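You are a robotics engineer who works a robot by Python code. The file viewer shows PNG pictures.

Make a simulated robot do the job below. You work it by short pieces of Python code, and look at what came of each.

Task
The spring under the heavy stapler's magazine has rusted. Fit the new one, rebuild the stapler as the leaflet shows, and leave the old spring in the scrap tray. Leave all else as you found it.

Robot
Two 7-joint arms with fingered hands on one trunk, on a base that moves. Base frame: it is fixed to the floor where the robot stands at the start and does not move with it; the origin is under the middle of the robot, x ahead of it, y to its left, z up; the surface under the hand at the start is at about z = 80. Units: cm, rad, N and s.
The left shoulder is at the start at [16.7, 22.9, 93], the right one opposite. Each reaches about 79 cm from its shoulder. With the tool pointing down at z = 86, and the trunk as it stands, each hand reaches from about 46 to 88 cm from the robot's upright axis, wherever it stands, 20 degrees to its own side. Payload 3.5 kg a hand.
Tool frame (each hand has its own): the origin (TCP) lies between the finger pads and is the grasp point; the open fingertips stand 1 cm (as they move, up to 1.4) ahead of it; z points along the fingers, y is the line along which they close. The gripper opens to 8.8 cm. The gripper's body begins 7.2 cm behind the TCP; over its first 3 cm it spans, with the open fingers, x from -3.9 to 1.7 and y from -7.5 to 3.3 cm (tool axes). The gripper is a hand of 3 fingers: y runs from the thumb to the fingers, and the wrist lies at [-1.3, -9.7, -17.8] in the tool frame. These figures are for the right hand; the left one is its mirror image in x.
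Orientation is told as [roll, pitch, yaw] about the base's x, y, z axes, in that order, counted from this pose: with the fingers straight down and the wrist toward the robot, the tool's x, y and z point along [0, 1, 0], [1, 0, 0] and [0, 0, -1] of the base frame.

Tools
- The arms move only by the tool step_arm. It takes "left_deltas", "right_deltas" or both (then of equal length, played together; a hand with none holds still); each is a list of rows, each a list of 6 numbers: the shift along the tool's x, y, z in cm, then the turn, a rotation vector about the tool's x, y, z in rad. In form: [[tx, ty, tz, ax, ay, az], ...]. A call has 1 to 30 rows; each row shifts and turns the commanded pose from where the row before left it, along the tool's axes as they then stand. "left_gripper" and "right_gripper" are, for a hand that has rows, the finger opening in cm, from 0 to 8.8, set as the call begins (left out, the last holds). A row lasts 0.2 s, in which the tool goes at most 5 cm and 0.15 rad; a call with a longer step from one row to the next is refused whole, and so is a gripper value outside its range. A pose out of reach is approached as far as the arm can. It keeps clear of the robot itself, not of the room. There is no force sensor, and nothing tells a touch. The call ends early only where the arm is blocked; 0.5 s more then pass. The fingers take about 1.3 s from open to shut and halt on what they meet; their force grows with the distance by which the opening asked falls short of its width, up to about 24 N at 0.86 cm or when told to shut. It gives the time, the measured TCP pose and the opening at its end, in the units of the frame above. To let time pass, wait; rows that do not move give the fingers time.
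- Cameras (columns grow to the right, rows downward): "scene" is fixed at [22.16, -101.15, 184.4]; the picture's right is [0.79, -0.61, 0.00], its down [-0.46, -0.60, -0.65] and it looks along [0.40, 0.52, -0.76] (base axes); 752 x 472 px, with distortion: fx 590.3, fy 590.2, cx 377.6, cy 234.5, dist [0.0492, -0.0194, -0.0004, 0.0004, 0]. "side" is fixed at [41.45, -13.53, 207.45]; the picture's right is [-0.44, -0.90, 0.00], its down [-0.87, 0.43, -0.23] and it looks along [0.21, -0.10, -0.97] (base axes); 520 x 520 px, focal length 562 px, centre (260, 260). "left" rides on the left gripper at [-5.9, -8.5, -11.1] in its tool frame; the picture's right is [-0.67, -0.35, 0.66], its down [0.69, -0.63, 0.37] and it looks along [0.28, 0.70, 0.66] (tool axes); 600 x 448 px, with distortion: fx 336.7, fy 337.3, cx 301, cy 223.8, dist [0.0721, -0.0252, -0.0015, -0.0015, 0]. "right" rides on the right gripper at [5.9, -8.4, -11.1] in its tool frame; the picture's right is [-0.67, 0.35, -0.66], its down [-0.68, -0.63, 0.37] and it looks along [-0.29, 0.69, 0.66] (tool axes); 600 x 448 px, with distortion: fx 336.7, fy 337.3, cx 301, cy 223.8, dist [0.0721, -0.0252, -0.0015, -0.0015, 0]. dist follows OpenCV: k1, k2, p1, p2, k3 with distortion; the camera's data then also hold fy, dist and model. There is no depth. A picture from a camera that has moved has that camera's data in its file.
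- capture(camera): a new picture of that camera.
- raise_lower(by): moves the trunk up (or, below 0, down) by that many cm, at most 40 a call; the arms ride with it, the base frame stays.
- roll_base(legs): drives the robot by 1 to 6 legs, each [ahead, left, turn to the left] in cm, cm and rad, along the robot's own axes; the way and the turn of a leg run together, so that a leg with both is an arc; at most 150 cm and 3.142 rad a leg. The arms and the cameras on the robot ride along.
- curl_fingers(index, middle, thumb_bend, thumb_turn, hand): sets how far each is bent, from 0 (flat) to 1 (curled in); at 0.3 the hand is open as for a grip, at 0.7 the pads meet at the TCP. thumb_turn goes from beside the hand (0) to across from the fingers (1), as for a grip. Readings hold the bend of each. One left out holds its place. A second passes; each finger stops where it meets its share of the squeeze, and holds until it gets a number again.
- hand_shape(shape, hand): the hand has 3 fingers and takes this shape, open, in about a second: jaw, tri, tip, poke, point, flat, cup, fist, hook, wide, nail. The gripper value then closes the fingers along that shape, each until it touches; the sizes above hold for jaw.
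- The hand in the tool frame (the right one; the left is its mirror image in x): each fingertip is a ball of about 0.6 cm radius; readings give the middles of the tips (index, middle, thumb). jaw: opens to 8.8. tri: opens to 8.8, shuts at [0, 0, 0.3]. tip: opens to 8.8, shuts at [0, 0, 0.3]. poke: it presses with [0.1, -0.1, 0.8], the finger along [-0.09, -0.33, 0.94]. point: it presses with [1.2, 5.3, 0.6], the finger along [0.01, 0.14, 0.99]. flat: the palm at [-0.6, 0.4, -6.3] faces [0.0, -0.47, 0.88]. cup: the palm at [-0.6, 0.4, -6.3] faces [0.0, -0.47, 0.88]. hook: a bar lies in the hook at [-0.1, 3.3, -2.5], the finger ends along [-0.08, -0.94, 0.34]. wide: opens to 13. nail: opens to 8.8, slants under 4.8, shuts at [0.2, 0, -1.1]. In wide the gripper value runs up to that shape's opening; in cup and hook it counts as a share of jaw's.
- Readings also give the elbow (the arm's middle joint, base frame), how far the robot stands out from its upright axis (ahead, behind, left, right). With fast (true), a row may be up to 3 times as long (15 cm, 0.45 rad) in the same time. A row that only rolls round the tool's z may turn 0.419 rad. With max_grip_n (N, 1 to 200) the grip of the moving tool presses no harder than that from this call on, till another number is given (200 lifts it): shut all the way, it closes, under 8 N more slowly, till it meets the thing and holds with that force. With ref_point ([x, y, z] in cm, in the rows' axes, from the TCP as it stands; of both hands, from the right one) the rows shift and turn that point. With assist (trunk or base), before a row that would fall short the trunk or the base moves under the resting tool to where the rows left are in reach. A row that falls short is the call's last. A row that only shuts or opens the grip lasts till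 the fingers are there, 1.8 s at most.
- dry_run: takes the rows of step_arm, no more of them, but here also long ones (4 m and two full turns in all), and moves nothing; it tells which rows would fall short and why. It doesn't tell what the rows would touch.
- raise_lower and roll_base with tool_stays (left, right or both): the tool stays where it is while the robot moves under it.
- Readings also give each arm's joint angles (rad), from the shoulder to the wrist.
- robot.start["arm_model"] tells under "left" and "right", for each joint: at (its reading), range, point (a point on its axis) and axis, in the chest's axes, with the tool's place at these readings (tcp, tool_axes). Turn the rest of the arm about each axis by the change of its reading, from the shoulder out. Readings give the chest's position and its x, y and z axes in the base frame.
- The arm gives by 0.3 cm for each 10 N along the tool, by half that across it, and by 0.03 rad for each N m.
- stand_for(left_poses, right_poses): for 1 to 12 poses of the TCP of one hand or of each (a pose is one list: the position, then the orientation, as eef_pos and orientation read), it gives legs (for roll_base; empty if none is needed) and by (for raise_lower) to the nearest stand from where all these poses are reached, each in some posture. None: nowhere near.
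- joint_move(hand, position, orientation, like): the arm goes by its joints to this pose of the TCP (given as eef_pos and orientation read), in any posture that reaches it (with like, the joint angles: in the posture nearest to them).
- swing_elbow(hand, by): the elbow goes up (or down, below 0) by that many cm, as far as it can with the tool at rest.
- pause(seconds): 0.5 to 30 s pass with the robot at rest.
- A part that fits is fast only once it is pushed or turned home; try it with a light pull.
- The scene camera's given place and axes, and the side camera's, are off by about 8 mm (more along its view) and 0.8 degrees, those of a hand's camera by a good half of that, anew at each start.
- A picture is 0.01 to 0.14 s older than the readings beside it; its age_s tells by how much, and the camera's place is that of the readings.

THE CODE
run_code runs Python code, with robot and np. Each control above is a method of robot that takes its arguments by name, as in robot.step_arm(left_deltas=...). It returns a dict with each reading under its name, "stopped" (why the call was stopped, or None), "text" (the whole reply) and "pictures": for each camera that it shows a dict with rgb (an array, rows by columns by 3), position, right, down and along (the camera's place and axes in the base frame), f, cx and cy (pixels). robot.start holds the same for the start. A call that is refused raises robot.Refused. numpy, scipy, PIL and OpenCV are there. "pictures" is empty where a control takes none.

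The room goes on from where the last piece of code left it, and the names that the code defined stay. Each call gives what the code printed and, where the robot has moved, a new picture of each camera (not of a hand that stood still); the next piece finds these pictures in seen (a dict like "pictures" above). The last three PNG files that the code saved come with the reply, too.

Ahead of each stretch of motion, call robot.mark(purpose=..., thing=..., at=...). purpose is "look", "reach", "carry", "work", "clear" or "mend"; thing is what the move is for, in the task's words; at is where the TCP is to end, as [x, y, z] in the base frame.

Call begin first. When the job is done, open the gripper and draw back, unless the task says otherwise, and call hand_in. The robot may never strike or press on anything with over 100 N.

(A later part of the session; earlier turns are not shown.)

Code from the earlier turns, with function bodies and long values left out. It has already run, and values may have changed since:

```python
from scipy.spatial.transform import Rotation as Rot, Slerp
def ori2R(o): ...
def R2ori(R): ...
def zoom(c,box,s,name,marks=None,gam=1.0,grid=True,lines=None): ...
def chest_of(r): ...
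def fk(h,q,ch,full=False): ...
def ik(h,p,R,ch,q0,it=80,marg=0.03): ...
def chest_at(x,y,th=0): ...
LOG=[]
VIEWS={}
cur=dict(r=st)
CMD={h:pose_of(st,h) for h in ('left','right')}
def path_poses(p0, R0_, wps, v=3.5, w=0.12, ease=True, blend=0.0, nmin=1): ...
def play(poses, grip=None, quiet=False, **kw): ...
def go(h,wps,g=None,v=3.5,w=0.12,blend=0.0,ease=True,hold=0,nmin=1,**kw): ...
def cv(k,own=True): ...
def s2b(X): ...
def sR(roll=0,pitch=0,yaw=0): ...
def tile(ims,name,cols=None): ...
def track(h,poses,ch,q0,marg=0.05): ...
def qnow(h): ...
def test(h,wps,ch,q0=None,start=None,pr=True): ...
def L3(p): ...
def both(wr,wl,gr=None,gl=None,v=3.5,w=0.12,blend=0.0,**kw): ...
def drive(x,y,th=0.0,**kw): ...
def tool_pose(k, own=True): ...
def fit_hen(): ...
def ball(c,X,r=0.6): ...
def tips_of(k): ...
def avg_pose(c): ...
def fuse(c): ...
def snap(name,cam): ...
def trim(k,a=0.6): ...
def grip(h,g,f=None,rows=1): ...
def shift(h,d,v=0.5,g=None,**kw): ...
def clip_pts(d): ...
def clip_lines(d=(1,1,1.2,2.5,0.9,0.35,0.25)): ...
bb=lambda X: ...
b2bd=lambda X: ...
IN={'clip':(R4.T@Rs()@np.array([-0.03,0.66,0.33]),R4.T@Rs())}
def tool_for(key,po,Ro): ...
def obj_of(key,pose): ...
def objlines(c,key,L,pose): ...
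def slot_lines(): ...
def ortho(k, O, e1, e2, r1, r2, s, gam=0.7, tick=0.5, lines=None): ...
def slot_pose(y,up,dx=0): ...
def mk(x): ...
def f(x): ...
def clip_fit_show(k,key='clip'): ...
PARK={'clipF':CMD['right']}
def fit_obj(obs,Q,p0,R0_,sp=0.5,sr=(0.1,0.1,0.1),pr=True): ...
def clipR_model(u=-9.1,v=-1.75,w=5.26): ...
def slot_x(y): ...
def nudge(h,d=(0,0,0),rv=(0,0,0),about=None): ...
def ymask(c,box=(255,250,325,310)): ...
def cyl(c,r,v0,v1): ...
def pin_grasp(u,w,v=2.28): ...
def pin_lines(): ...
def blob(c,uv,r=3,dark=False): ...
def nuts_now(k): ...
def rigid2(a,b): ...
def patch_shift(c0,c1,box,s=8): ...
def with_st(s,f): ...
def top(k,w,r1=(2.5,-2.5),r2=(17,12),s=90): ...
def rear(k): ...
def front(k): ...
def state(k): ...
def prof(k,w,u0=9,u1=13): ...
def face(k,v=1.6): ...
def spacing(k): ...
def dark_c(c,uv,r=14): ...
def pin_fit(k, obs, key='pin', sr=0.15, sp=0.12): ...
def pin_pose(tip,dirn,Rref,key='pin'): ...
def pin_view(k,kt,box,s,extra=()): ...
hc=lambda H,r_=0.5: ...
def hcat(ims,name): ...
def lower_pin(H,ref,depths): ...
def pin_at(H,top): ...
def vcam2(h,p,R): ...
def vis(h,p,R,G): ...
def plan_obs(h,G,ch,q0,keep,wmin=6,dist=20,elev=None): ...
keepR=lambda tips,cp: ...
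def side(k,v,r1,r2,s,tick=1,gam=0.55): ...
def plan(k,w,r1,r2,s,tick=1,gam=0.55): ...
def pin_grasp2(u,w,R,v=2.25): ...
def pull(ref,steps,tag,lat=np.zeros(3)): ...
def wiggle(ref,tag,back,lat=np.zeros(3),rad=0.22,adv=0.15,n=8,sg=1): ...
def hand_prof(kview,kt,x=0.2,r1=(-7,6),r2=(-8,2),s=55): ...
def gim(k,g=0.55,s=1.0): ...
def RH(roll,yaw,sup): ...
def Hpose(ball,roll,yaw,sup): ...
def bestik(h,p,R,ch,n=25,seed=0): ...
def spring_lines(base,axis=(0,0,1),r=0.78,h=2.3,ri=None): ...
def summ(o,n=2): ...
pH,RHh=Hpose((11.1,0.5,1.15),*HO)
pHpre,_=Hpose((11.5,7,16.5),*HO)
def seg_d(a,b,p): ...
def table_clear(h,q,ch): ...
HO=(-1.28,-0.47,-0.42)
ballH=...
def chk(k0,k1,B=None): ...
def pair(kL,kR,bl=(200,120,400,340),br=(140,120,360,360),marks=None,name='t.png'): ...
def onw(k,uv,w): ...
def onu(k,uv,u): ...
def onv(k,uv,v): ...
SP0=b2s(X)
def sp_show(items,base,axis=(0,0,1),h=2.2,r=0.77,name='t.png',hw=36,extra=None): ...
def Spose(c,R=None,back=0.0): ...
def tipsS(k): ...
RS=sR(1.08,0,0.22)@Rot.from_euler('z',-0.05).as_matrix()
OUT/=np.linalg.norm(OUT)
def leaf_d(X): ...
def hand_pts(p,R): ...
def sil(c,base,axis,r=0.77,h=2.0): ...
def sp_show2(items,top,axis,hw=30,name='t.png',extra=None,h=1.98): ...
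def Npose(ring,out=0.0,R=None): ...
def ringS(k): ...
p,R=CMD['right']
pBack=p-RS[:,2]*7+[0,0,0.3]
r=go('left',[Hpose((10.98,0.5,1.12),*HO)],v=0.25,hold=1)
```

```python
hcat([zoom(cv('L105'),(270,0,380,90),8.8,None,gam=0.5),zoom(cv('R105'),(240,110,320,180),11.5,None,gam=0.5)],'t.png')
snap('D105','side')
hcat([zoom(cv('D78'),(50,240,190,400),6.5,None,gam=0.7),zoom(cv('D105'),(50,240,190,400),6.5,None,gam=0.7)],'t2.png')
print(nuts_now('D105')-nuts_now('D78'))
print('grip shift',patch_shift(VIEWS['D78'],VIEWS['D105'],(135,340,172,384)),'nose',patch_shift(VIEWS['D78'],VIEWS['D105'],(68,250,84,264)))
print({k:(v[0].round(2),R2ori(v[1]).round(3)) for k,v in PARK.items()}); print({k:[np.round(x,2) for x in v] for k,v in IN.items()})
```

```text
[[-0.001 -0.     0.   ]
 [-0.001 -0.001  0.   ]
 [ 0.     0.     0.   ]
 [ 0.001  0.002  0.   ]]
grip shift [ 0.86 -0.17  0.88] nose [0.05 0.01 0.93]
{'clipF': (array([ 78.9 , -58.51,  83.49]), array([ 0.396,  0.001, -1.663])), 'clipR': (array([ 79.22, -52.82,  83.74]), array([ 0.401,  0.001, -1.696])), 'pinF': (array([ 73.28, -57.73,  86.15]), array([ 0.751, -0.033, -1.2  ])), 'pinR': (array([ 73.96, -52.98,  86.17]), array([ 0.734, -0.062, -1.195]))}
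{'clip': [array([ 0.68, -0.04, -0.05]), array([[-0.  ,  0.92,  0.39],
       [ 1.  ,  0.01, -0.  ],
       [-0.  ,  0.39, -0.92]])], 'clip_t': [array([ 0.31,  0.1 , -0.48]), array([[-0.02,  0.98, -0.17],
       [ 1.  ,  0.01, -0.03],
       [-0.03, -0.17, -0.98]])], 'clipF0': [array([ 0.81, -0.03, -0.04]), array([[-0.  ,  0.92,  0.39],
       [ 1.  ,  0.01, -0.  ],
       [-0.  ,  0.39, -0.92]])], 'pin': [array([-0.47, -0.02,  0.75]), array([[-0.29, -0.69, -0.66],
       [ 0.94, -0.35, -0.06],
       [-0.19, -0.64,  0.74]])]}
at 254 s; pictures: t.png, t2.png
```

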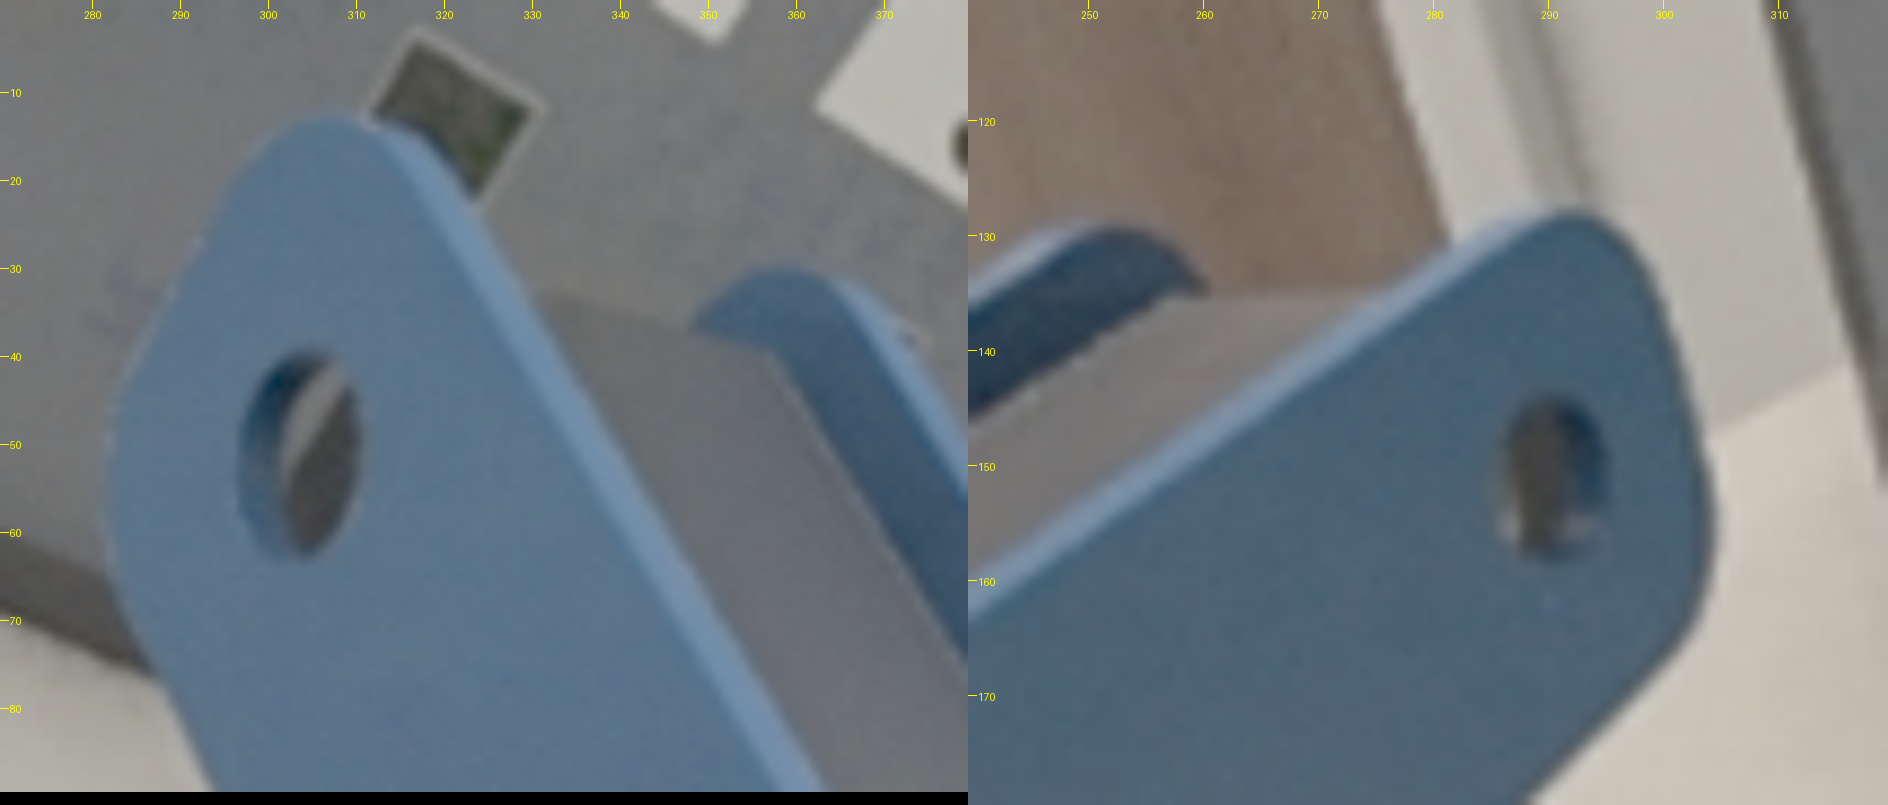

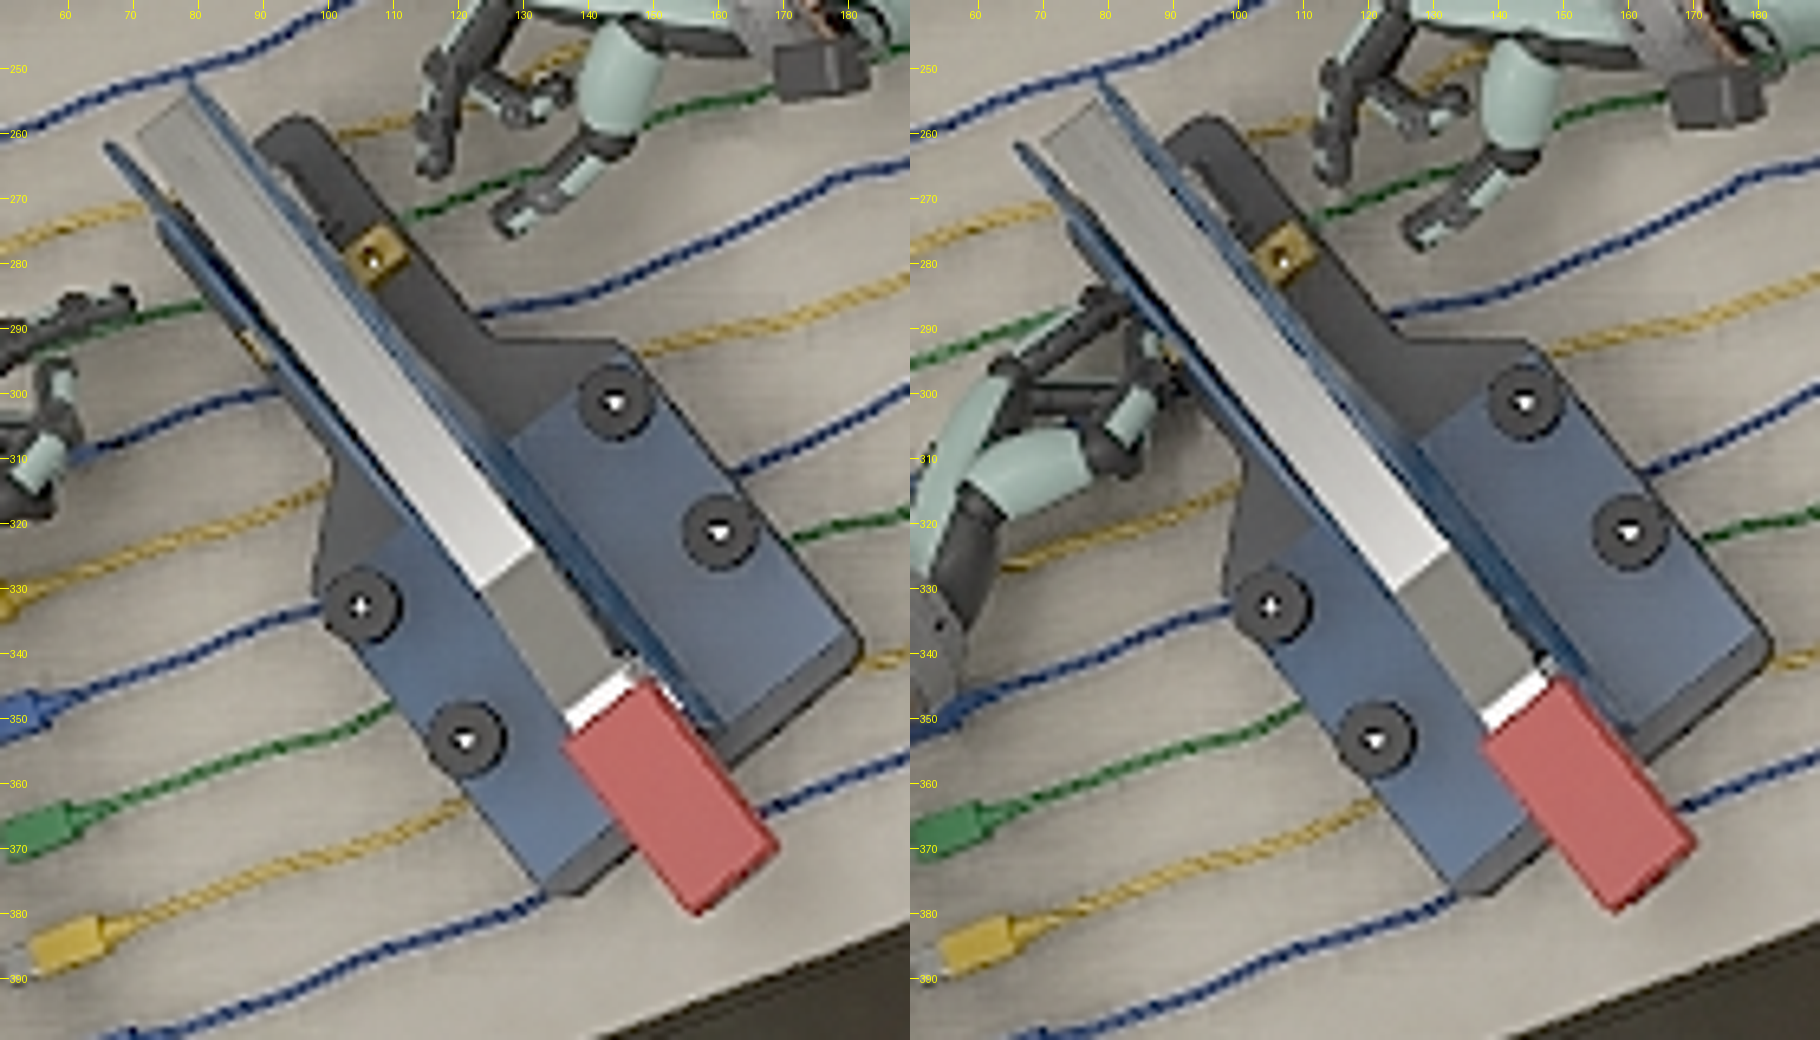

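```python
print('lever FR',onw('L105',(357.5,39.5),8.17).round(2),'FL',onw('R105',(256.5,135.5),8.17).round(2),'holes',onw('L105',(303.5,51),7.42).round(2),onw('R105',(290.3,151.3),7.42).round(2))
print('before FR',onw('L81',(356,40.5),8.17).round(2))
GRIPP=s2b(np.array([[u,v,w] for u in(-16.5,-13,-10) for v in(-1.6,1.6) for w in(10,11)]+[[u,0,8.6] for u in(-5,0,5,10,15.5)]))
def arm_clear(h,q,ch):
    pts=fk(h,q,ch,True)[3]; return [round(min(seg_d(a,b,g) for g in GRIPP),1) for a,b in((pts[1],pts[3]),(pts[3],pts[5]))]
def sols(h,p,R,ch,n=16):
    o=bestik(h,p,R,ch,n); o=[t for t in o if t[2][2]>90]
    return [(t[0],t[1].tolist(),t[2].tolist(),arm_clear(h,t[1],ch)) for t in o[:2]]
pP=np.array([74,-55,85.6])
for b in [(14.9,-19),(14,-28),(12,-34)]:
    ch=chest_at(*b); print('BASE',b)
    for psi in(-1.2,-1.6,-2.0,-2.4): print('  hole',psi,sols('left',pP,ori2R([0.77,0,psi]),ch,10))
    for pit in (0,0.3): R=sR(-0.8,pit,0); print('  front',pit,sols('left',pin_grasp2(14.72,7.42,R),R,ch,8))
for b in [(1,-6),(1,-19),(3,-28),(8,-28)]:
    ch=chest_at(*b); print('BASE',b)
    for pit in (0.35,0.7): R=sR(-0.8,pit,0); print('  rear',pit,sols('left',pin_grasp2(-8.9,3.07,R),R,ch,8))
for l in LOG:
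    pass
print(VIEWS['L55']['reading']['left_joint angles'],VIEWS['L55']['reading']['left_elbow'],VIEWS['L22']['reading']['left_joint angles'])
```

```text
lever FR [15.5  -1.73  8.17] FL [15.23  1.17  8.17] holes [14.93  1.56  7.42] [14.68 -1.76  7.42]
before FR [15.41 -1.7   8.17]
BASE (14.9, -19)
  hole -1.2 []
  hole -1.6 [(np.float64(0.14), [2.35, -0.26, -1.03, 0.53, 1.28, -1.01, -0.17], [52.0, -19.0, 95.0], [np.float64(12.4), np.float64(19.0)]), (np.float64(0.03), [2.23, -0.37, -0.52, 0.52, 0.83, -1.15, -0.28], [51.0, -20.0, 92.0], [np.float64(13.0), np.float64(19.9)])]
  hole -2.0 [(np.float64(0.26), [2.6, -0.14, -1.98, 0.56, -0.49, 0.6, 1.61], [52.0, -17.0, 100.0], [np.float64(12.4), np.float64(18.8)]), (np.float64(0.2), [2.23, -0.2, -0.8, 0.56, 1.52, -1.01, -0.85], [54.0, -17.0, 93.0], [np.float64(10.7), np.float64(17.0)])]
  hole -2.4 []
  front 0 [(np.float64(0.8), [1.11, 1.54, -0.22, 1.71, 1.97, -1.12, 1.3], [44.0, 32.0, 91.0], [np.float64(18.6), np.float64(19.2)]), (np.float64(0.54), [2.19, 1.79, -1.61, 1.75, -1.32, 0.7, -2.46], [42.0, 32.0, 100.0], [np.float64(18.2), np.float64(19.2)])]
  front 0.3 [(np.float64(0.64), [1.39, 1.47, -0.42, 1.51, 2.22, -1.49, 1.45], [47.0, 31.0, 92.0], [np.float64(17.2), np.float64(20.5)]), (np.float64(0.44), [1.36, 1.44, -0.35, 1.51, -1.84, 1.54, -2.56], [48.0, 30.0, 91.0], [np.float64(17.2), np.float64(20.6)])]
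BASE (14, -28)
  hole -1.2 [(np.float64(0.39), [2.29, -0.01, -1.18, 1.04, 1.2, -1.49, 0.6], [56.0, -22.0, 96.0], [np.float64(15.9), np.float64(22.7)]), (np.float64(0.03), [2.76, -0.0, -1.93, 1.04, -1.89, 0.93, -2.97], [51.0, -24.0, 106.0], [np.float64(19.0), np.float64(27.3)])]
  hole -1.6 [(np.float64(0.52), [2.12, 0.12, -1.04, 1.22, 1.2, -1.27, 0.11], [59.0, -17.0, 92.0], [np.float64(13.1), np.float64(18.7)])]
  hole -2.0 [(np.float64(0.3), [2.67, 0.25, -1.98, 1.19, -0.53, 0.32, 1.75], [55.0, -17.0, 107.0], [np.float64(15.8), np.float64(22.2)]), (np.float64(0.15), [2.82, 0.15, -2.26, 1.18, -2.52, -0.33, -1.97], [52.0, -20.0, 109.0], [np.float64(18.1), np.float64(25.6)])]
  hole -2.4 [(np.float64(0.59), [2.13, 0.19, -1.03, 0.92, 2.22, -1.12, -1.3], [60.0, -15.0, 93.0], [np.float64(12.0), np.float64(17.1)]), (np.float64(0.56), [2.08, 0.16, -0.92, 0.91, 2.11, -1.2, -1.26], [60.0, -16.0, 92.0], [np.float64(12.2), np.float64(17.4)])]
  front 0 [(np.float64(0.46), [2.51, 0.49, 2.05, 1.47, -0.45, -2.04, -0.14], [59.0, -4.0, 105.0], [np.float64(9.4), np.float64(11.5)]), (np.float64(0.07), [-0.08, 2.24, 0.27, 1.34, -0.27, 0.75, 2.93], [41.0, 19.0, 105.0], [np.float64(17.8), np.float64(19.0)])]
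  front 0.3 [(np.float64(0.53), [1.38, 1.46, -0.34, 1.2, 2.34, -1.66, 1.22], [47.0, 21.0, 91.0], [np.float64(13.4), np.float64(17.5)]), (np.float64(0.48), [2.49, 0.57, 2.05, 1.22, -0.65, -2.09, 0.2], [59.0, -2.0, 105.0], [np.float64(8.6), np.float64(11.9)])]
BASE (12, -34)
  hole -1.2 [(np.float64(0.59), [2.18, 0.19, -1.15, 1.31, 1.2, -1.57, 0.63], [57.0, -22.0, 95.0], [np.float64(18.6), np.float64(22.9)]), (np.float64(0.03), [2.6, 0.25, -1.74, 1.31, -2.25, 1.09, -2.97], [54.0, -23.0, 106.0], [np.float64(21.0), np.float64(26.2)])]
  hole -1.6 [(np.float64(0.03), [2.83, 0.3, -2.14, 1.42, -1.73, 0.3, -2.97], [50.0, -22.0, 111.0], [np.float64(22.5), np.float64(28.6)])]
  hole -2.0 [(np.float64(0.23), [2.74, 0.38, -2.15, 1.35, 0.12, 0.28, 1.15], [53.0, -19.0, 110.0], [np.float64(20.7), np.float64(25.5)]), (np.float64(0.19), [2.77, 0.36, -2.2, 1.34, -2.68, -0.29, -2.01], [52.0, -20.0, 110.0], [np.float64(21.2), np.float64(26.3)])]
  hole -2.4 [(np.float64(0.58), [2.07, 0.37, -1.06, 1.08, 2.29, -1.14, -1.32], [59.0, -16.0, 93.0], [np.float64(14.7), np.float64(17.4)]), (np.float64(0.57), [2.08, 0.38, -1.06, 1.08, 2.29, -1.13, -1.32], [59.0, -16.0, 93.0], [np.float64(14.6), np.float64(17.2)])]
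  front 0 [(np.float64(0.49), [2.43, 0.71, 2.08, 1.13, -0.51, -1.98, -0.08], [56.0, -3.0, 104.0], [np.float64(9.7), np.float64(10.2)]), (np.float64(0.06), [2.34, 1.7, -1.95, 1.13, -0.73, 0.99, 2.94], [41.0, 16.0, 101.0], [np.float64(15.2), np.float64(16.3)])]
  front 0.3 [(np.float64(0.54), [1.6, 1.35, -0.39, 0.77, 2.32, -1.86, 1.04], [48.0, 13.0, 93.0], [np.float64(8.4), np.float64(10.0)]), (np.float64(0.44), [2.38, 0.83, 2.12, 0.78, -0.71, -2.04, 0.33], [55.0, 1.0, 102.0], [np.float64(7.9), np.float64(9.5)])]
BASE (1, -6)
  rear 0.35 [(np.float64(0.38), [1.52, 1.39, -0.65, 2.14, 1.84, -1.34, 2.18], [36.0, 42.0, 91.0], [np.float64(35.0), np.float64(15.8)]), (np.float64(0.05), [2.81, -0.35, 2.25, 2.15, -0.52, -1.98, 0.15], [35.0, -6.0, 104.0], [np.float64(21.1), np.float64(12.0)])]
  rear 0.7 [(np.float64(0.59), [1.59, 1.33, -0.7, 1.92, 2.22, -1.5, 2.18], [38.0, 40.0, 91.0], [np.float64(34.2), np.float64(16.4)]), (np.float64(0.15), [2.71, -0.25, 2.18, 1.93, -0.59, -2.24, 0.57], [38.0, -3.0, 103.0], [np.float64(17.7), np.float64(10.9)])]
BASE (1, -19)
  rear 0.35 [(np.float64(0.52), [0.97, 1.71, -0.21, 1.99, 2.16, -1.16, 1.61], [27.0, 33.0, 94.0], [np.float64(32.6), np.float64(16.0)]), (np.float64(0.48), [2.48, 1.87, -1.91, 2.04, -1.4, 0.89, -2.18], [25.0, 32.0, 100.0], [np.float64(32.2), np.float64(15.9)])]
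  rear 0.7 [(np.float64(0.67), [2.3, 1.74, -1.74, 1.81, -1.2, 1.23, -2.33], [29.0, 31.0, 101.0], [np.float64(30.9), np.float64(16.3)]), (np.float64(0.39), [1.27, 1.57, -0.45, 1.78, 2.47, -1.57, 1.8], [31.0, 32.0, 92.0], [np.float64(30.7), np.float64(16.2)])]
BASE (3, -28)
  rear 0.35 [(np.float64(0.51), [0.26, 1.66, 0.5, 1.84, 2.35, -1.31, 1.35], [24.0, 26.0, 92.0], [np.float64(31.3), np.float64(15.7)]), (np.float64(0.47), [0.13, 1.71, 0.57, 1.83, -1.45, 1.24, -2.53], [23.0, 26.0, 94.0], [np.float64(31.6), np.float64(15.7)])]
  rear 0.7 [(np.float64(0.44), [2.53, 0.36, 2.02, 1.68, -0.76, -2.38, 0.29], [48.0, -8.0, 105.0], [np.float64(15.2), np.float64(10.0)]), (np.float64(0.36), [1.84, 1.88, -1.31, 1.68, -1.2, 1.44, -2.64], [27.0, 24.0, 99.0], [np.float64(28.2), np.float64(16.1)])]
BASE (8, -28)
  rear 0.35 [(np.float64(0.38), [2.58, 0.31, 1.95, 2.07, -0.61, -2.39, -0.16], [52.0, -10.0, 107.0], [np.float64(15.0), np.float64(9.8)]), (np.float64(0.32), [1.69, 2.23, -1.25, 2.07, -1.0, 0.93, -2.68], [22.0, 23.0, 102.0], [np.float64(26.7), np.float64(16.0)])]
  rear 0.7 [(np.float64(0.46), [0.18, 1.69, 0.57, 1.79, -1.46, 1.64, -2.54], [28.0, 26.0, 93.0], [np.float64(26.6), np.float64(16.1)]), (np.float64(0.41), [2.54, 0.33, 1.96, 1.87, -0.78, -2.45, 0.17], [52.0, -9.0, 106.0], [np.float64(13.9), np.float64(9.9)])]
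[1.876, 1.52, -1.127, 2.159, 1.805, -1.059, 2.126] [34.32, 42.16, 98.03] [1.915, 1.489, -1.124, 1.833, 1.717, -0.899, 1.665]
at 254 s; pictures: none, as the robot has not moved
```

```python
pUp=(pHpre+[0.8,0,1.0],RHh)
robot.mark(purpose='clear',thing="the stapler's magazine",at=L3(pUp[0]))
r=go('left',[Hpose((11.15,1.4,1.25),*HO),Hpose((11.6,2.7,1.75),*HO)],v=0.7,blend=0.4,ease=False,quiet=True)
pr,Rr=CMD['right']
wr=[(pr+OUT*6+[0,0,3],Rr),(np.array([76,-41,93.0]),ori2R([0.7,0,0]))]
wl=[Hpose((12.7,6.0,4.5),*HO),pUp]
r=both(wr,wl,gr=3.0,v=3.5,w=0.1,blend=1.5)
print(r['left_elbow'],r['right_elbow'])
r=robot.hand_shape(shape='tip',hand='left'); cur['r']=r
snap('L106','left'); snap('D106','side')
q=qnow('left'); bx,by,_=r['robot x, y, heading']; ch=chest_of(r)
print([arm_clear('left',q,(ch[0]+t*np.array([11.7-bx,-43.6-by,0]),ch[1])) for t in np.linspace(0,1,6)])
print('nose',patch_shift(VIEWS['D105'],VIEWS['D106'],(68,250,84,264)),'guide',patch_shift(VIEWS['D78'],VIEWS['D106'],(100,272,114,286)))
```

```text
right p [ 75.81 -40.93  92.97] o [ 0.7    0.005 -0.001] gap 2.7 err [-0.19  0.07 -0.03] [ 0.     0.005 -0.001] q [ 2.14   1.763 -1.29   1.911 -1.44   0.986 -2.494]
left p [ 72.93  14.81 101.38] o [-1.246  0.57   0.165] gap 0.0 err [-0.072  0.016 -0.069] [ 0.001 -0.005 -0.006] q [ 1.073  1.677  0.079  1.51   2.728 -1.625  1.806]
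[40.53, 33.6, 93.69] [42.29, -68.77, 99.79]
[[np.float64(19.8), np.float64(29.3)], [np.float64(18.7), np.float64(24.9)], [np.float64(17.7), np.float64(20.7)], [np.float64(16.7), np.float64(16.6)], [np.float64(15.8), np.float64(12.7)], [np.float64(14.8), np.float64(9.9)]]
nose [-0.03  0.01  1.  ] guide [-0.07 -0.01  0.93]
at 261 s; pictures: scene, right, left, side
```

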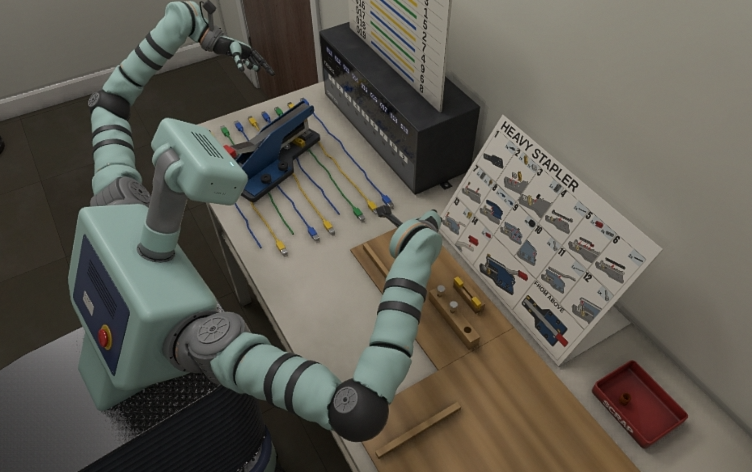

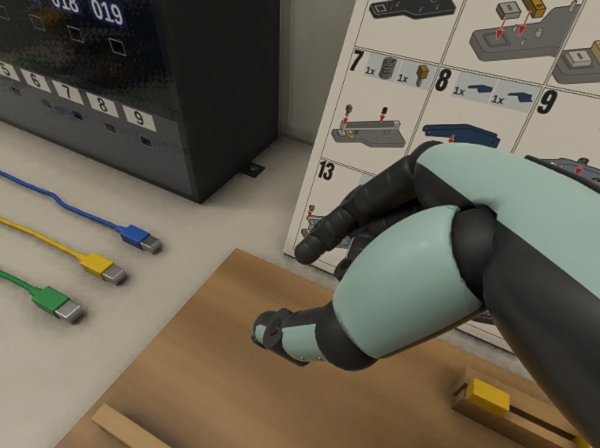

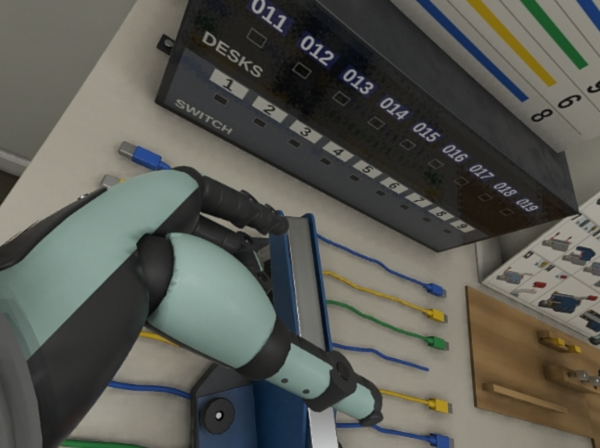

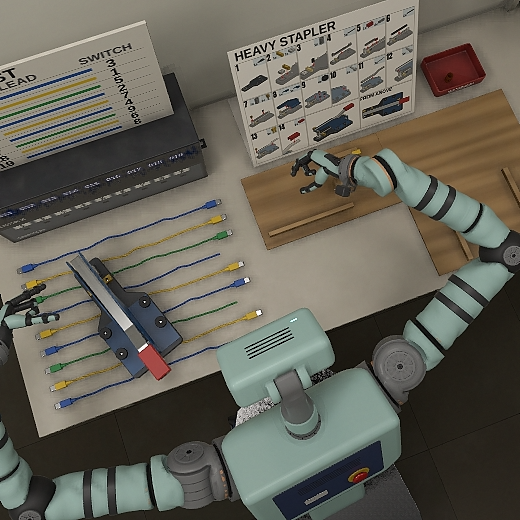

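```python
pGr=np.array([74.08,-52.95,85.5])
robot.mark(purpose='reach',thing='the rear pin',at=L3(pGr))
r=drive(11.7,-43.6)
snap('L107','left');snap('R107','right'); trim('L107',1); trim('R107',1)
ch=chest_of(cur['r']); p0,R0_=CMD['left']
Rhole=ori2R([0.78,0,-1.2])
def sweep(h,wps,ch,v=4.0,w=0.135,blend=1.5):
    ps=path_poses(*CMD[h],wps,v,w,True,blend); Q,wst=track(h,ps,ch,qnow(h))
    cl=np.array([arm_clear(h,q,ch) for q in Q]); i=cl.min(1).argmin()
    print(len(ps),'rows; miss %.2f'%wst,'min clear',cl.min(0),'at',ps[i][0].round(0),'elbow',fk(h,Q[i],ch,True)[3][3].round(0),'end q',Q[-1].round(2),'end elbow',fk(h,Q[-1],ch,True)[3][3].round(0)); return ps
SL=Slerp([0,1],Rot.from_matrix([R0_,Rhole]))
wl=[(np.array([68,-35,102.0]),SL(0.6).as_matrix()),(pGr+[-2.5,0,8],SL(0.97).as_matrix()),(pGr-Rhole[:,2]*3.0+[0,0,0.5],Rhole)]
ps=sweep('left',wl,ch)
c=cv('R107'); zoom(c,(80,250,330,420),6,'t.png',gam=0.6)
```

```text
base [11.41, -43.58, 0.002] None
trim left [-0.02 -0.04 -0.04] [ 1.9  0.9 -0.4]
trim right [ 0.06 -0.03 -0.09] [ 0.2 -0.9 -0.7]
22 rows; miss 0.00 min clear [2.6 2.6] at [ 69. -28. 102.] elbow [51.  0. 95.] end q [ 1.95  0.4  -0.84  1.74  1.29 -1.98  0.66] end elbow [ 59. -23.  89.]
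at 263 s; pictures: scene, right, left, side, t.png
```

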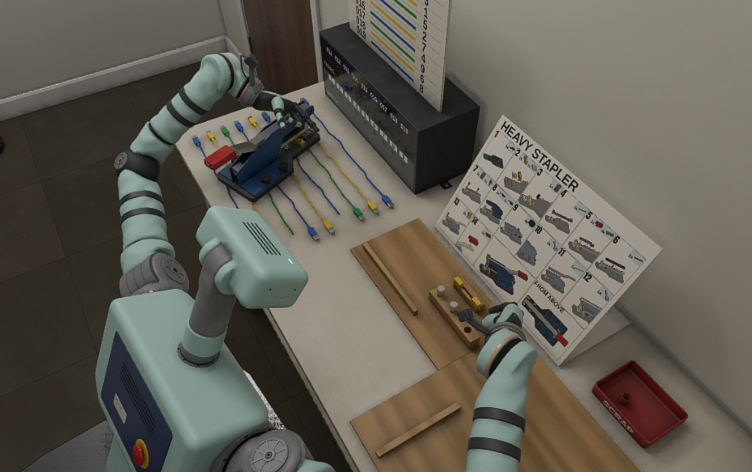

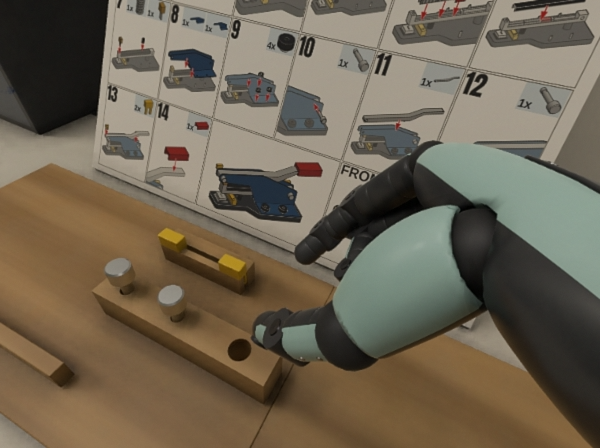

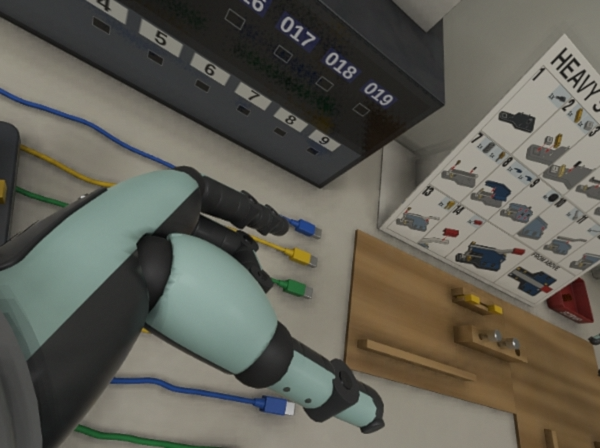

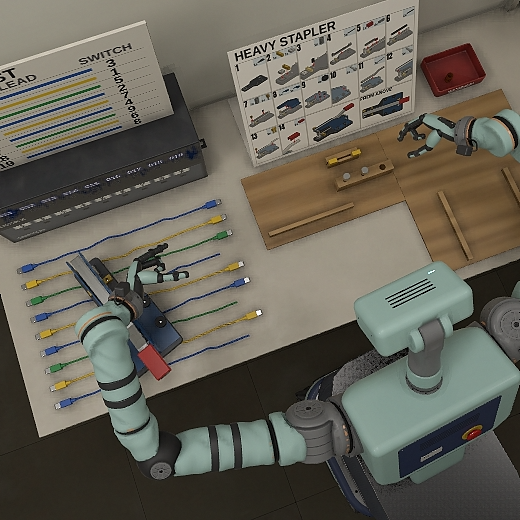

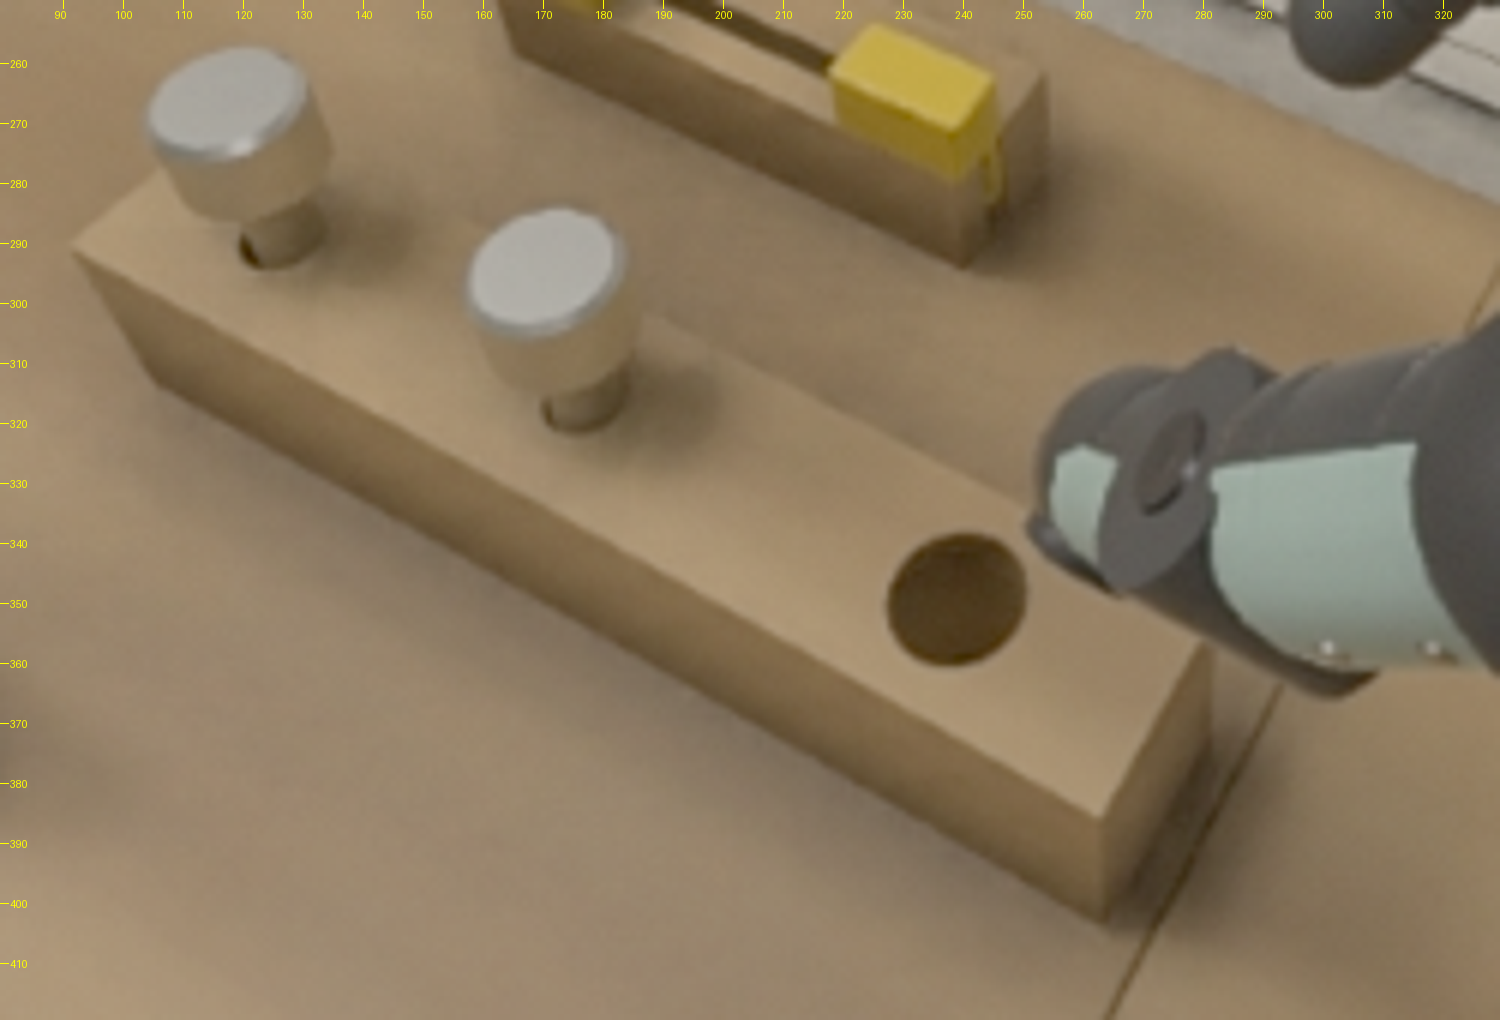

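```python
for z1,z2,x1 in [(110,108,68),(114,112,68),(114,112,62),(118,114,66)]:
  for f1,f2 in[(0.25,0.7),(0.1,0.55),(0.45,0.85)]:
    wl=[(np.array([x1,-18,z1]),SL(f1).as_matrix()),(np.array([x1,-40,z2]),SL(f2).as_matrix()),(pGr+[-2.5,0,8],SL(0.97).as_matrix()),(pGr-Rhole[:,2]*3.0+[0,0,0.5],Rhole)]
    print(z1,z2,x1,f1,f2,end=' '); ps=sweep('left',wl,ch)
```

```text
110 108 68 0.25 0.7 22 rows; miss 0.00 min clear [6.6 6.6] at [ 68. -20. 109.] elbow [48.  2. 99.] end q [ 1.88  0.32 -0.73  1.74  1.24 -2.07  0.61] end elbow [ 59. -25.  86.]
110 108 68 0.1 0.55 23 rows; miss 0.00 min clear [6.1 6.1] at [ 68. -27. 109.] elbow [50. -0. 99.] end q [ 1.92  0.37 -0.8   1.74  1.27 -2.02  0.64] end elbow [ 59. -24.  88.]
110 108 68 0.45 0.85 25 rows; miss 0.00 min clear [6.4 6.4] at [ 69. -16. 108.] elbow [47.  4. 97.] end q [ 1.84  0.27 -0.67  1.74  1.21 -2.13  0.58] end elbow [ 58. -26.  85.]
114 112 68 0.25 0.7 23 rows; miss 0.00 min clear [7.7 7.7] at [ 69. -16. 110.] elbow [45.  4. 98.] end q [ 1.84  0.27 -0.68  1.74  1.21 -2.12  0.58] end elbow [ 58. -26.  85.]
114 112 68 0.1 0.55 24 rows; miss 0.00 min clear [8. 8.] at [ 68. -20. 113.] elbow [ 47.   2. 100.] end q [ 1.89  0.33 -0.74  1.74  1.25 -2.06  0.62] end elbow [ 59. -24.  87.]
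114 112 68 0.45 0.85 26 rows; miss 0.00 min clear [7. 7.] at [ 69. -15. 109.] elbow [46.  4. 98.] end q [ 1.8   0.21 -0.61  1.74  1.17 -2.18  0.54] end elbow [ 58. -27.  83.]
114 112 62 0.25 0.7 23 rows; miss 0.00 min clear [9.7 9.7] at [ 62. -19. 113.] elbow [ 45.   3. 101.] end q [ 1.77  0.16 -0.57  1.73  1.13 -2.21  0.51] end elbow [ 57. -28.  82.]
114 112 62 0.1 0.55 25 rows; miss 0.00 min clear [9.2 9.2] at [ 62. -23. 114.] elbow [ 46.   3. 101.] end q [ 1.82  0.24 -0.65  1.74  1.19 -2.15  0.56] end elbow [ 58. -26.  84.]
114 112 62 0.45 0.85 26 rows; miss 0.00 min clear [9. 9.] at [ 64. -16. 111.] elbow [45.  4. 99.] end q [ 1.73  0.1  -0.51  1.73  1.08 -2.25  0.46] end elbow [ 56. -29.  81.]
118 114 66 0.25 0.7 23 rows; miss 0.00 min clear [8.8 8.8] at [ 67. -16. 113.] elbow [ 46.   3. 100.] end q [ 1.78  0.18 -0.58  1.73  1.14 -2.2   0.52] end elbow [ 57. -28.  82.]
118 114 66 0.1 0.55 25 rows; miss 0.00 min clear [9.3 9.3] at [ 67. -16. 113.] elbow [44.  4. 99.] end q [ 1.83  0.25 -0.66  1.74  1.2  -2.14  0.57] end elbow [ 58. -26.  84.]
118 114 66 0.45 0.85 26 rows; miss 0.00 min clear [7.9 7.9] at [ 68. -14. 110.] elbow [45.  4. 98.] end q [ 1.73  0.09 -0.5   1.73  1.07 -2.25  0.45] end elbow [ 56. -29.  81.]
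at 263 s; pictures: none, as the robot has not moved
```

```python
def with_elbow(h,p,R,ch,q0,z):
    q,e,a=ik(h,p,R,ch,q0)
    for i in range(200):
        pp,RR,axs,pts=fk(h,q,ch,True); J=np.r_[np.cross(axs,pp-pts).T/20,axs.T]; n=np.linalg.svd(J)[2][-1]
        dz=(fk(h,q+1e-3*n,ch,True)[3][3][2]-pts[3][2])/1e-3; err=z-pts[3][2]
        if abs(err)<0.1 or abs(dz)<0.5: break
        q,e,a=ik(h,p,R,ch,q+n*np.clip(err/dz,-0.05,0.05))
    return q
def jline(h,q0,q1,ch,n=25):
    Q=[q0+(q1-q0)*t for t in np.linspace(0,1,n)]; cl=np.array([arm_clear(h,q,ch) for q in Q]); i=cl.min(1).argmin()
    T=np.array([fk(h,q,ch)[0] for q in Q])
    print('clear',cl.min(0),'elbow there',fk(h,Q[i],ch,True)[3][3].round(0),'tcp',T[::4].round(0).tolist())
qk=np.array([2.14,0.576,-1.098,1.792,1.363,-1.674,0.778]); q0=qnow('left')
pPre=pGr+[-3.5,-0.8,7]
for z in (100,104,108):
    q1=with_elbow('left',pPre,Rhole,ch,qk,z); print(z,q1.round(2),fk('left',q1,ch,True)[3][3].round(0)); jline('left',q0,q1,ch)
    q2=test('left',[(pGr,Rhole)],ch,q0=q1,start=(pPre,Rhole))
print(q0.round(2),fk('left',q0,ch,True)[3][3])
```

```text
100 [ 2.3   0.58 -1.13  1.74  1.5  -1.73  0.76] [ 58. -21. 100.]
clear [2.7 0.6] elbow there [46.  5. 89.] tcp [[69.0, -10.0, 102.0], [72.0, -14.0, 96.0], [75.0, -21.0, 92.0], [76.0, -30.0, 90.0], [75.0, -38.0, 90.0], [74.0, -46.0, 91.0], [71.0, -54.0, 93.0]]
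   left [ 74.1 -53.   85.5] q [ 2.14  0.58 -1.18  1.74  1.29 -1.6   0.7 ] el [ 59. -20.  95.] miss 0.00
104 [ 2.44  0.63 -1.31  1.74  1.53 -1.55  0.77] [ 56. -20. 104.]
clear [1.2 0.2] elbow there [50.  1. 91.] tcp [[69.0, -10.0, 102.0], [73.0, -15.0, 97.0], [75.0, -22.0, 93.0], [76.0, -31.0, 91.0], [75.0, -40.0, 91.0], [73.0, -47.0, 91.0], [71.0, -54.0, 92.0]]
   left [ 74.1 -53.   85.5] q [ 2.29  0.62 -1.37  1.74  1.32 -1.44  0.75] el [ 58. -19.  99.] miss 0.00
108 [ 2.6   0.66 -1.51  1.75  1.55 -1.35  0.78] [ 54. -20. 108.]
clear [0.6 0.3] elbow there [51.  1. 92.] tcp [[69.0, -10.0, 102.0], [73.0, -15.0, 97.0], [75.0, -24.0, 94.0], [75.0, -33.0, 93.0], [74.0, -42.0, 92.0], [72.0, -49.0, 92.0], [71.0, -54.0, 92.0]]
   left [ 74.1 -53.   85.5] q [ 2.45  0.64 -1.57  1.74  1.34 -1.26  0.8 ] el [ 57. -20. 104.] miss 0.00
[ 1.07  1.68  0.08  1.51  2.73 -1.62  1.81] [37.738  8.729 93.824]
at 263 s; pictures: none, as the robot has not moved
```

```python
def sweep2(h,wps,ch,q0,start=None,v=4.0,w=0.135,blend=1.5):
    ps=path_poses(*(start or CMD[h]),wps,v,w,True,blend); Q,wst=track(h,ps,ch,q0,marg=0.0)
    cl=np.array([arm_clear(h,q,ch) for q in Q]); i=cl.min(1).argmin(); E=np.array([fk(h,q,ch,True)[3][3] for q in Q])
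    print(len(ps),'miss %.2f'%wst,'clear',cl.min(0),'el',E[i].round(0),'end q',Q[-1].round(2),E[-1].round(0)); return ps,Q
qs=with_elbow('left',p0,R0_,ch,q0,98.0); print(qs.round(2))
for name,qq in (('now',q0),('up',qs)):
  for z1,z2,x1,f1,f2,y1,y2 in [(102,100,69,0.22,0.66,-19,-38),(108,106,64,0.1,0.55,-18,-40),(108,108,62,0.0,0.3,-18,-42),(110,110,62,0.0,0.15,-20,-45),(110,108,60,0.05,0.4,-20,-44)]:
    wl=[(np.array([x1,y1,z1]),SL(f1).as_matrix()),(np.array([x1,y2,z2]),SL(f2).as_matrix()),(pGr+[-2.5,0,8],SL(0.97).as_matrix()),(pGr-Rhole[:,2]*3.0+[0,0,0.5],Rhole)]
    print(name,z1,z2,x1,f1,f2,end=' '); sweep2('left',wl,ch,qq)
```

```text
[ 1.13  1.79 -0.12  1.5   2.83 -1.5   1.66]
now 102 100 69 0.22 0.66 22 miss 0.00 clear [2. 2.] el [51.  0. 95.] end q [ 1.96  0.4  -0.85  1.74  1.29 -1.97  0.66] [ 59. -23.  89.]
now 108 106 64 0.1 0.55 23 miss 0.00 clear [6.1 6.1] el [48.  3. 98.] end q [ 1.92  0.36 -0.79  1.74  1.27 -2.02  0.64] [ 59. -24.  88.]
now 108 108 62 0.0 0.3 26 miss 22.23 clear [11.2 10.1] el [37.  9. 94.] end q [-0.74  2.57  1.72  1.88  1.37 -1.28  0.81] [ 48.  -4. 103.]
now 110 110 62 0.0 0.15 29 miss 0.00 clear [7.4 7.5] el [ 49.   1. 100.] end q [ 2.    0.44 -0.9   1.75  1.31 -1.92  0.68] [ 59. -22.  91.]
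now 110 108 60 0.05 0.4 25 miss 16.49 clear [14.8 10.1] el [37.  9. 94.] end q [-0.42  2.57  1.29  1.98  1.29 -0.78  0.69] [ 46.  -5. 107.]
up 102 100 69 0.22 0.66 22 miss 0.00 clear [3. 3.] el [50.  1. 96.] end q [ 1.99  0.43 -0.89  1.75  1.3  -1.93  0.68] [ 59. -23.  90.]
up 108 106 64 0.1 0.55 23 miss 0.00 clear [6.4 6.4] el [49.  1. 99.] end q [ 1.94  0.38 -0.81  1.74  1.28 -2.    0.65] [ 59. -24.  88.]
up 108 108 62 0.0 0.3 26 miss 22.23 clear [11.2 11.2] el [ 48.  -4. 103.] end q [-0.74  2.57  1.72  1.88  1.37 -1.28  0.81] [ 48.  -4. 103.]
up 110 110 62 0.0 0.15 29 miss 0.00 clear [7.5 7.5] el [ 49.   1. 100.] end q [ 2.    0.44 -0.9   1.75  1.31 -1.92  0.68] [ 59. -22.  91.]
up 110 108 60 0.05 0.4 25 miss 16.49 clear [15.9 12.3] el [35.  9. 98.] end q [-0.42  2.57  1.29  1.98  1.29 -0.78  0.69] [ 46.  -5. 107.]
at 263 s; pictures: none, as the robot has not moved
```

```python
w1=[(np.array([62,-18,114.]),SL(0.25).as_matrix()),(np.array([63,-42,108.]),SL(0.8).as_matrix())]
w2=[(pGr+[-2.5,0,8],SL(0.98).as_matrix()),(pGr-Rhole[:,2]*3.0+[0,0,0.5],Rhole)]
ps,Q=sweep2('left',w1,ch,q0)
qf=with_elbow('left',*w2[-1],ch,qk,97)
ps_,Qb=sweep2('left',[w2[0],w1[-1]],ch,qf,start=w2[-1]); zneed=fk('left',Qb[-1],ch,True)[3][3][2]
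E=np.array([fk('left',q,ch,True)[3][3] for q in Q]); print(E[::2].round(0).tolist(),zneed)
r=play({'left':ps},{'left':2.6},max_grip_n=11); print(r['left_elbow'])
snap('D108','side'); print('grip',patch_shift(VIEWS['D106'],VIEWS['D108'],(135,340,172,384)))
```

```text
18 miss 0.00 clear [9.2 9.3] el [ 49.  -0. 102.] end q [ 2.32  0.71 -0.52  1.75  2.26 -2.52  1.43] [ 57. -16. 103.]
8 miss 0.00 clear [18.6 19.3] el [ 53. -13. 107.] end q [ 2.58  0.97 -0.96  1.76  2.18 -1.92  1.12] [ 52. -11. 109.]
[[38.0, 8.0, 94.0], [41.0, 7.0, 97.0], [44.0, 5.0, 99.0], [46.0, 2.0, 101.0], [49.0, -0.0, 102.0], [52.0, -4.0, 102.0], [54.0, -7.0, 103.0], [55.0, -11.0, 103.0], [56.0, -16.0, 103.0]] 109.00665832448367
left p [ 62.88 -41.93 107.97] o [ 0.358 -0.157 -0.886] gap 2.39 err [-0.12  0.07 -0.03] [ 0.    -0.004  0.001] q [ 2.367  0.756 -0.576  1.758  2.25  -2.429  1.391]
[55.73, -15.29, 104.06]
grip [-0.   -0.01  0.99]
at 268 s; pictures: scene, left, side
```

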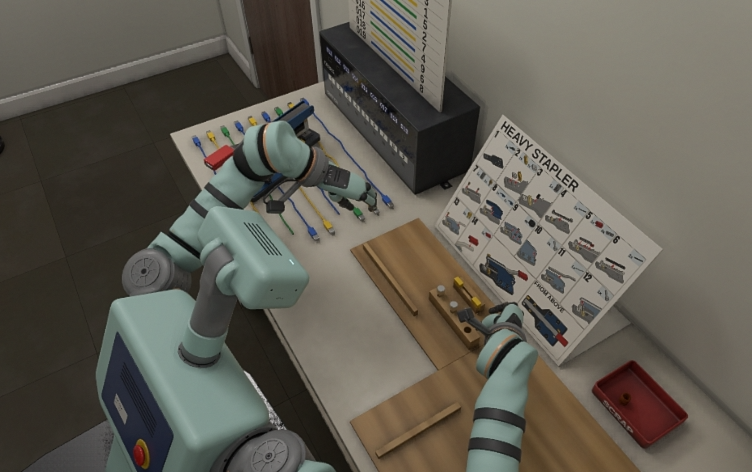

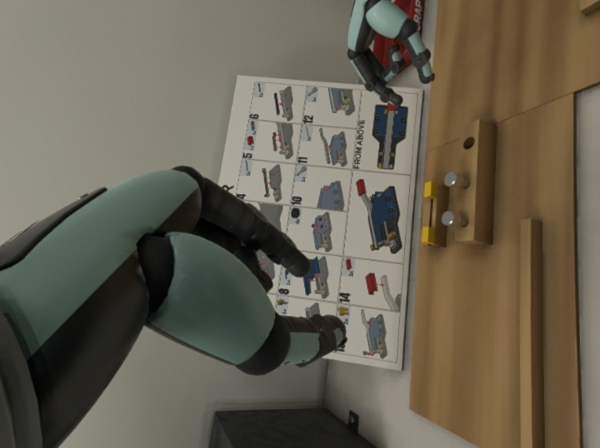

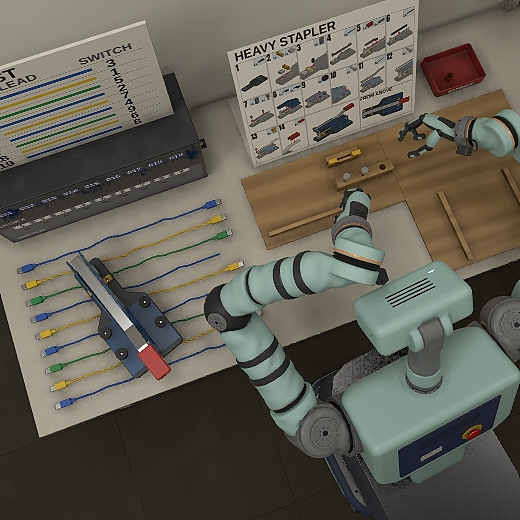

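```python
snap('L108','left')
r=robot.swing_elbow(hand='left',by=5); cur['r']=r; print(r['left_elbow'])
snap('L109','left'); trim('L109',1)
ps,Q=sweep2('left',w2,chest_of(r),qnow('left'),v=3.2,w=0.1)
r=play({'left':ps+[ps[-1]]}); print(r['left_elbow'],r['left_fingertips'])
snap('L110','left'); snap('R110','right')
hcat([zoom(cv('L110'),(280,190,460,370),5.4,None,gam=0.55),zoom(cv('R110'),(40,190,220,370),5.4,None,gam=0.55)],'t.png')
```

```text
[51.86, -11.16, 108.57]
trim left [-0.12 -0.04 -0.07] [ 1.2 -4.  -0.5]
10 miss 0.00 clear [18.3 19.1] el [ 53. -12. 108.] end q [ 2.14  0.53 -1.08  1.75  1.36 -1.75  0.73] [ 59. -21.  95.]
left p [ 72.06 -53.8   88.23] o [ 0.775  0.    -1.203] gap 2.39 err [-0.054 -0.085  0.097] [-0.002  0.005 -0.003] q [ 2.166  0.545 -1.098  1.763  1.377 -1.742  0.747]
[58.73, -21.0, 96.13] [[-0.01, 1.9, 0.27], [0.7, -0.41, -3.98], [0.08, -2.0, 0.35]]
at 271 s; pictures: scene, left, side, t.png
```

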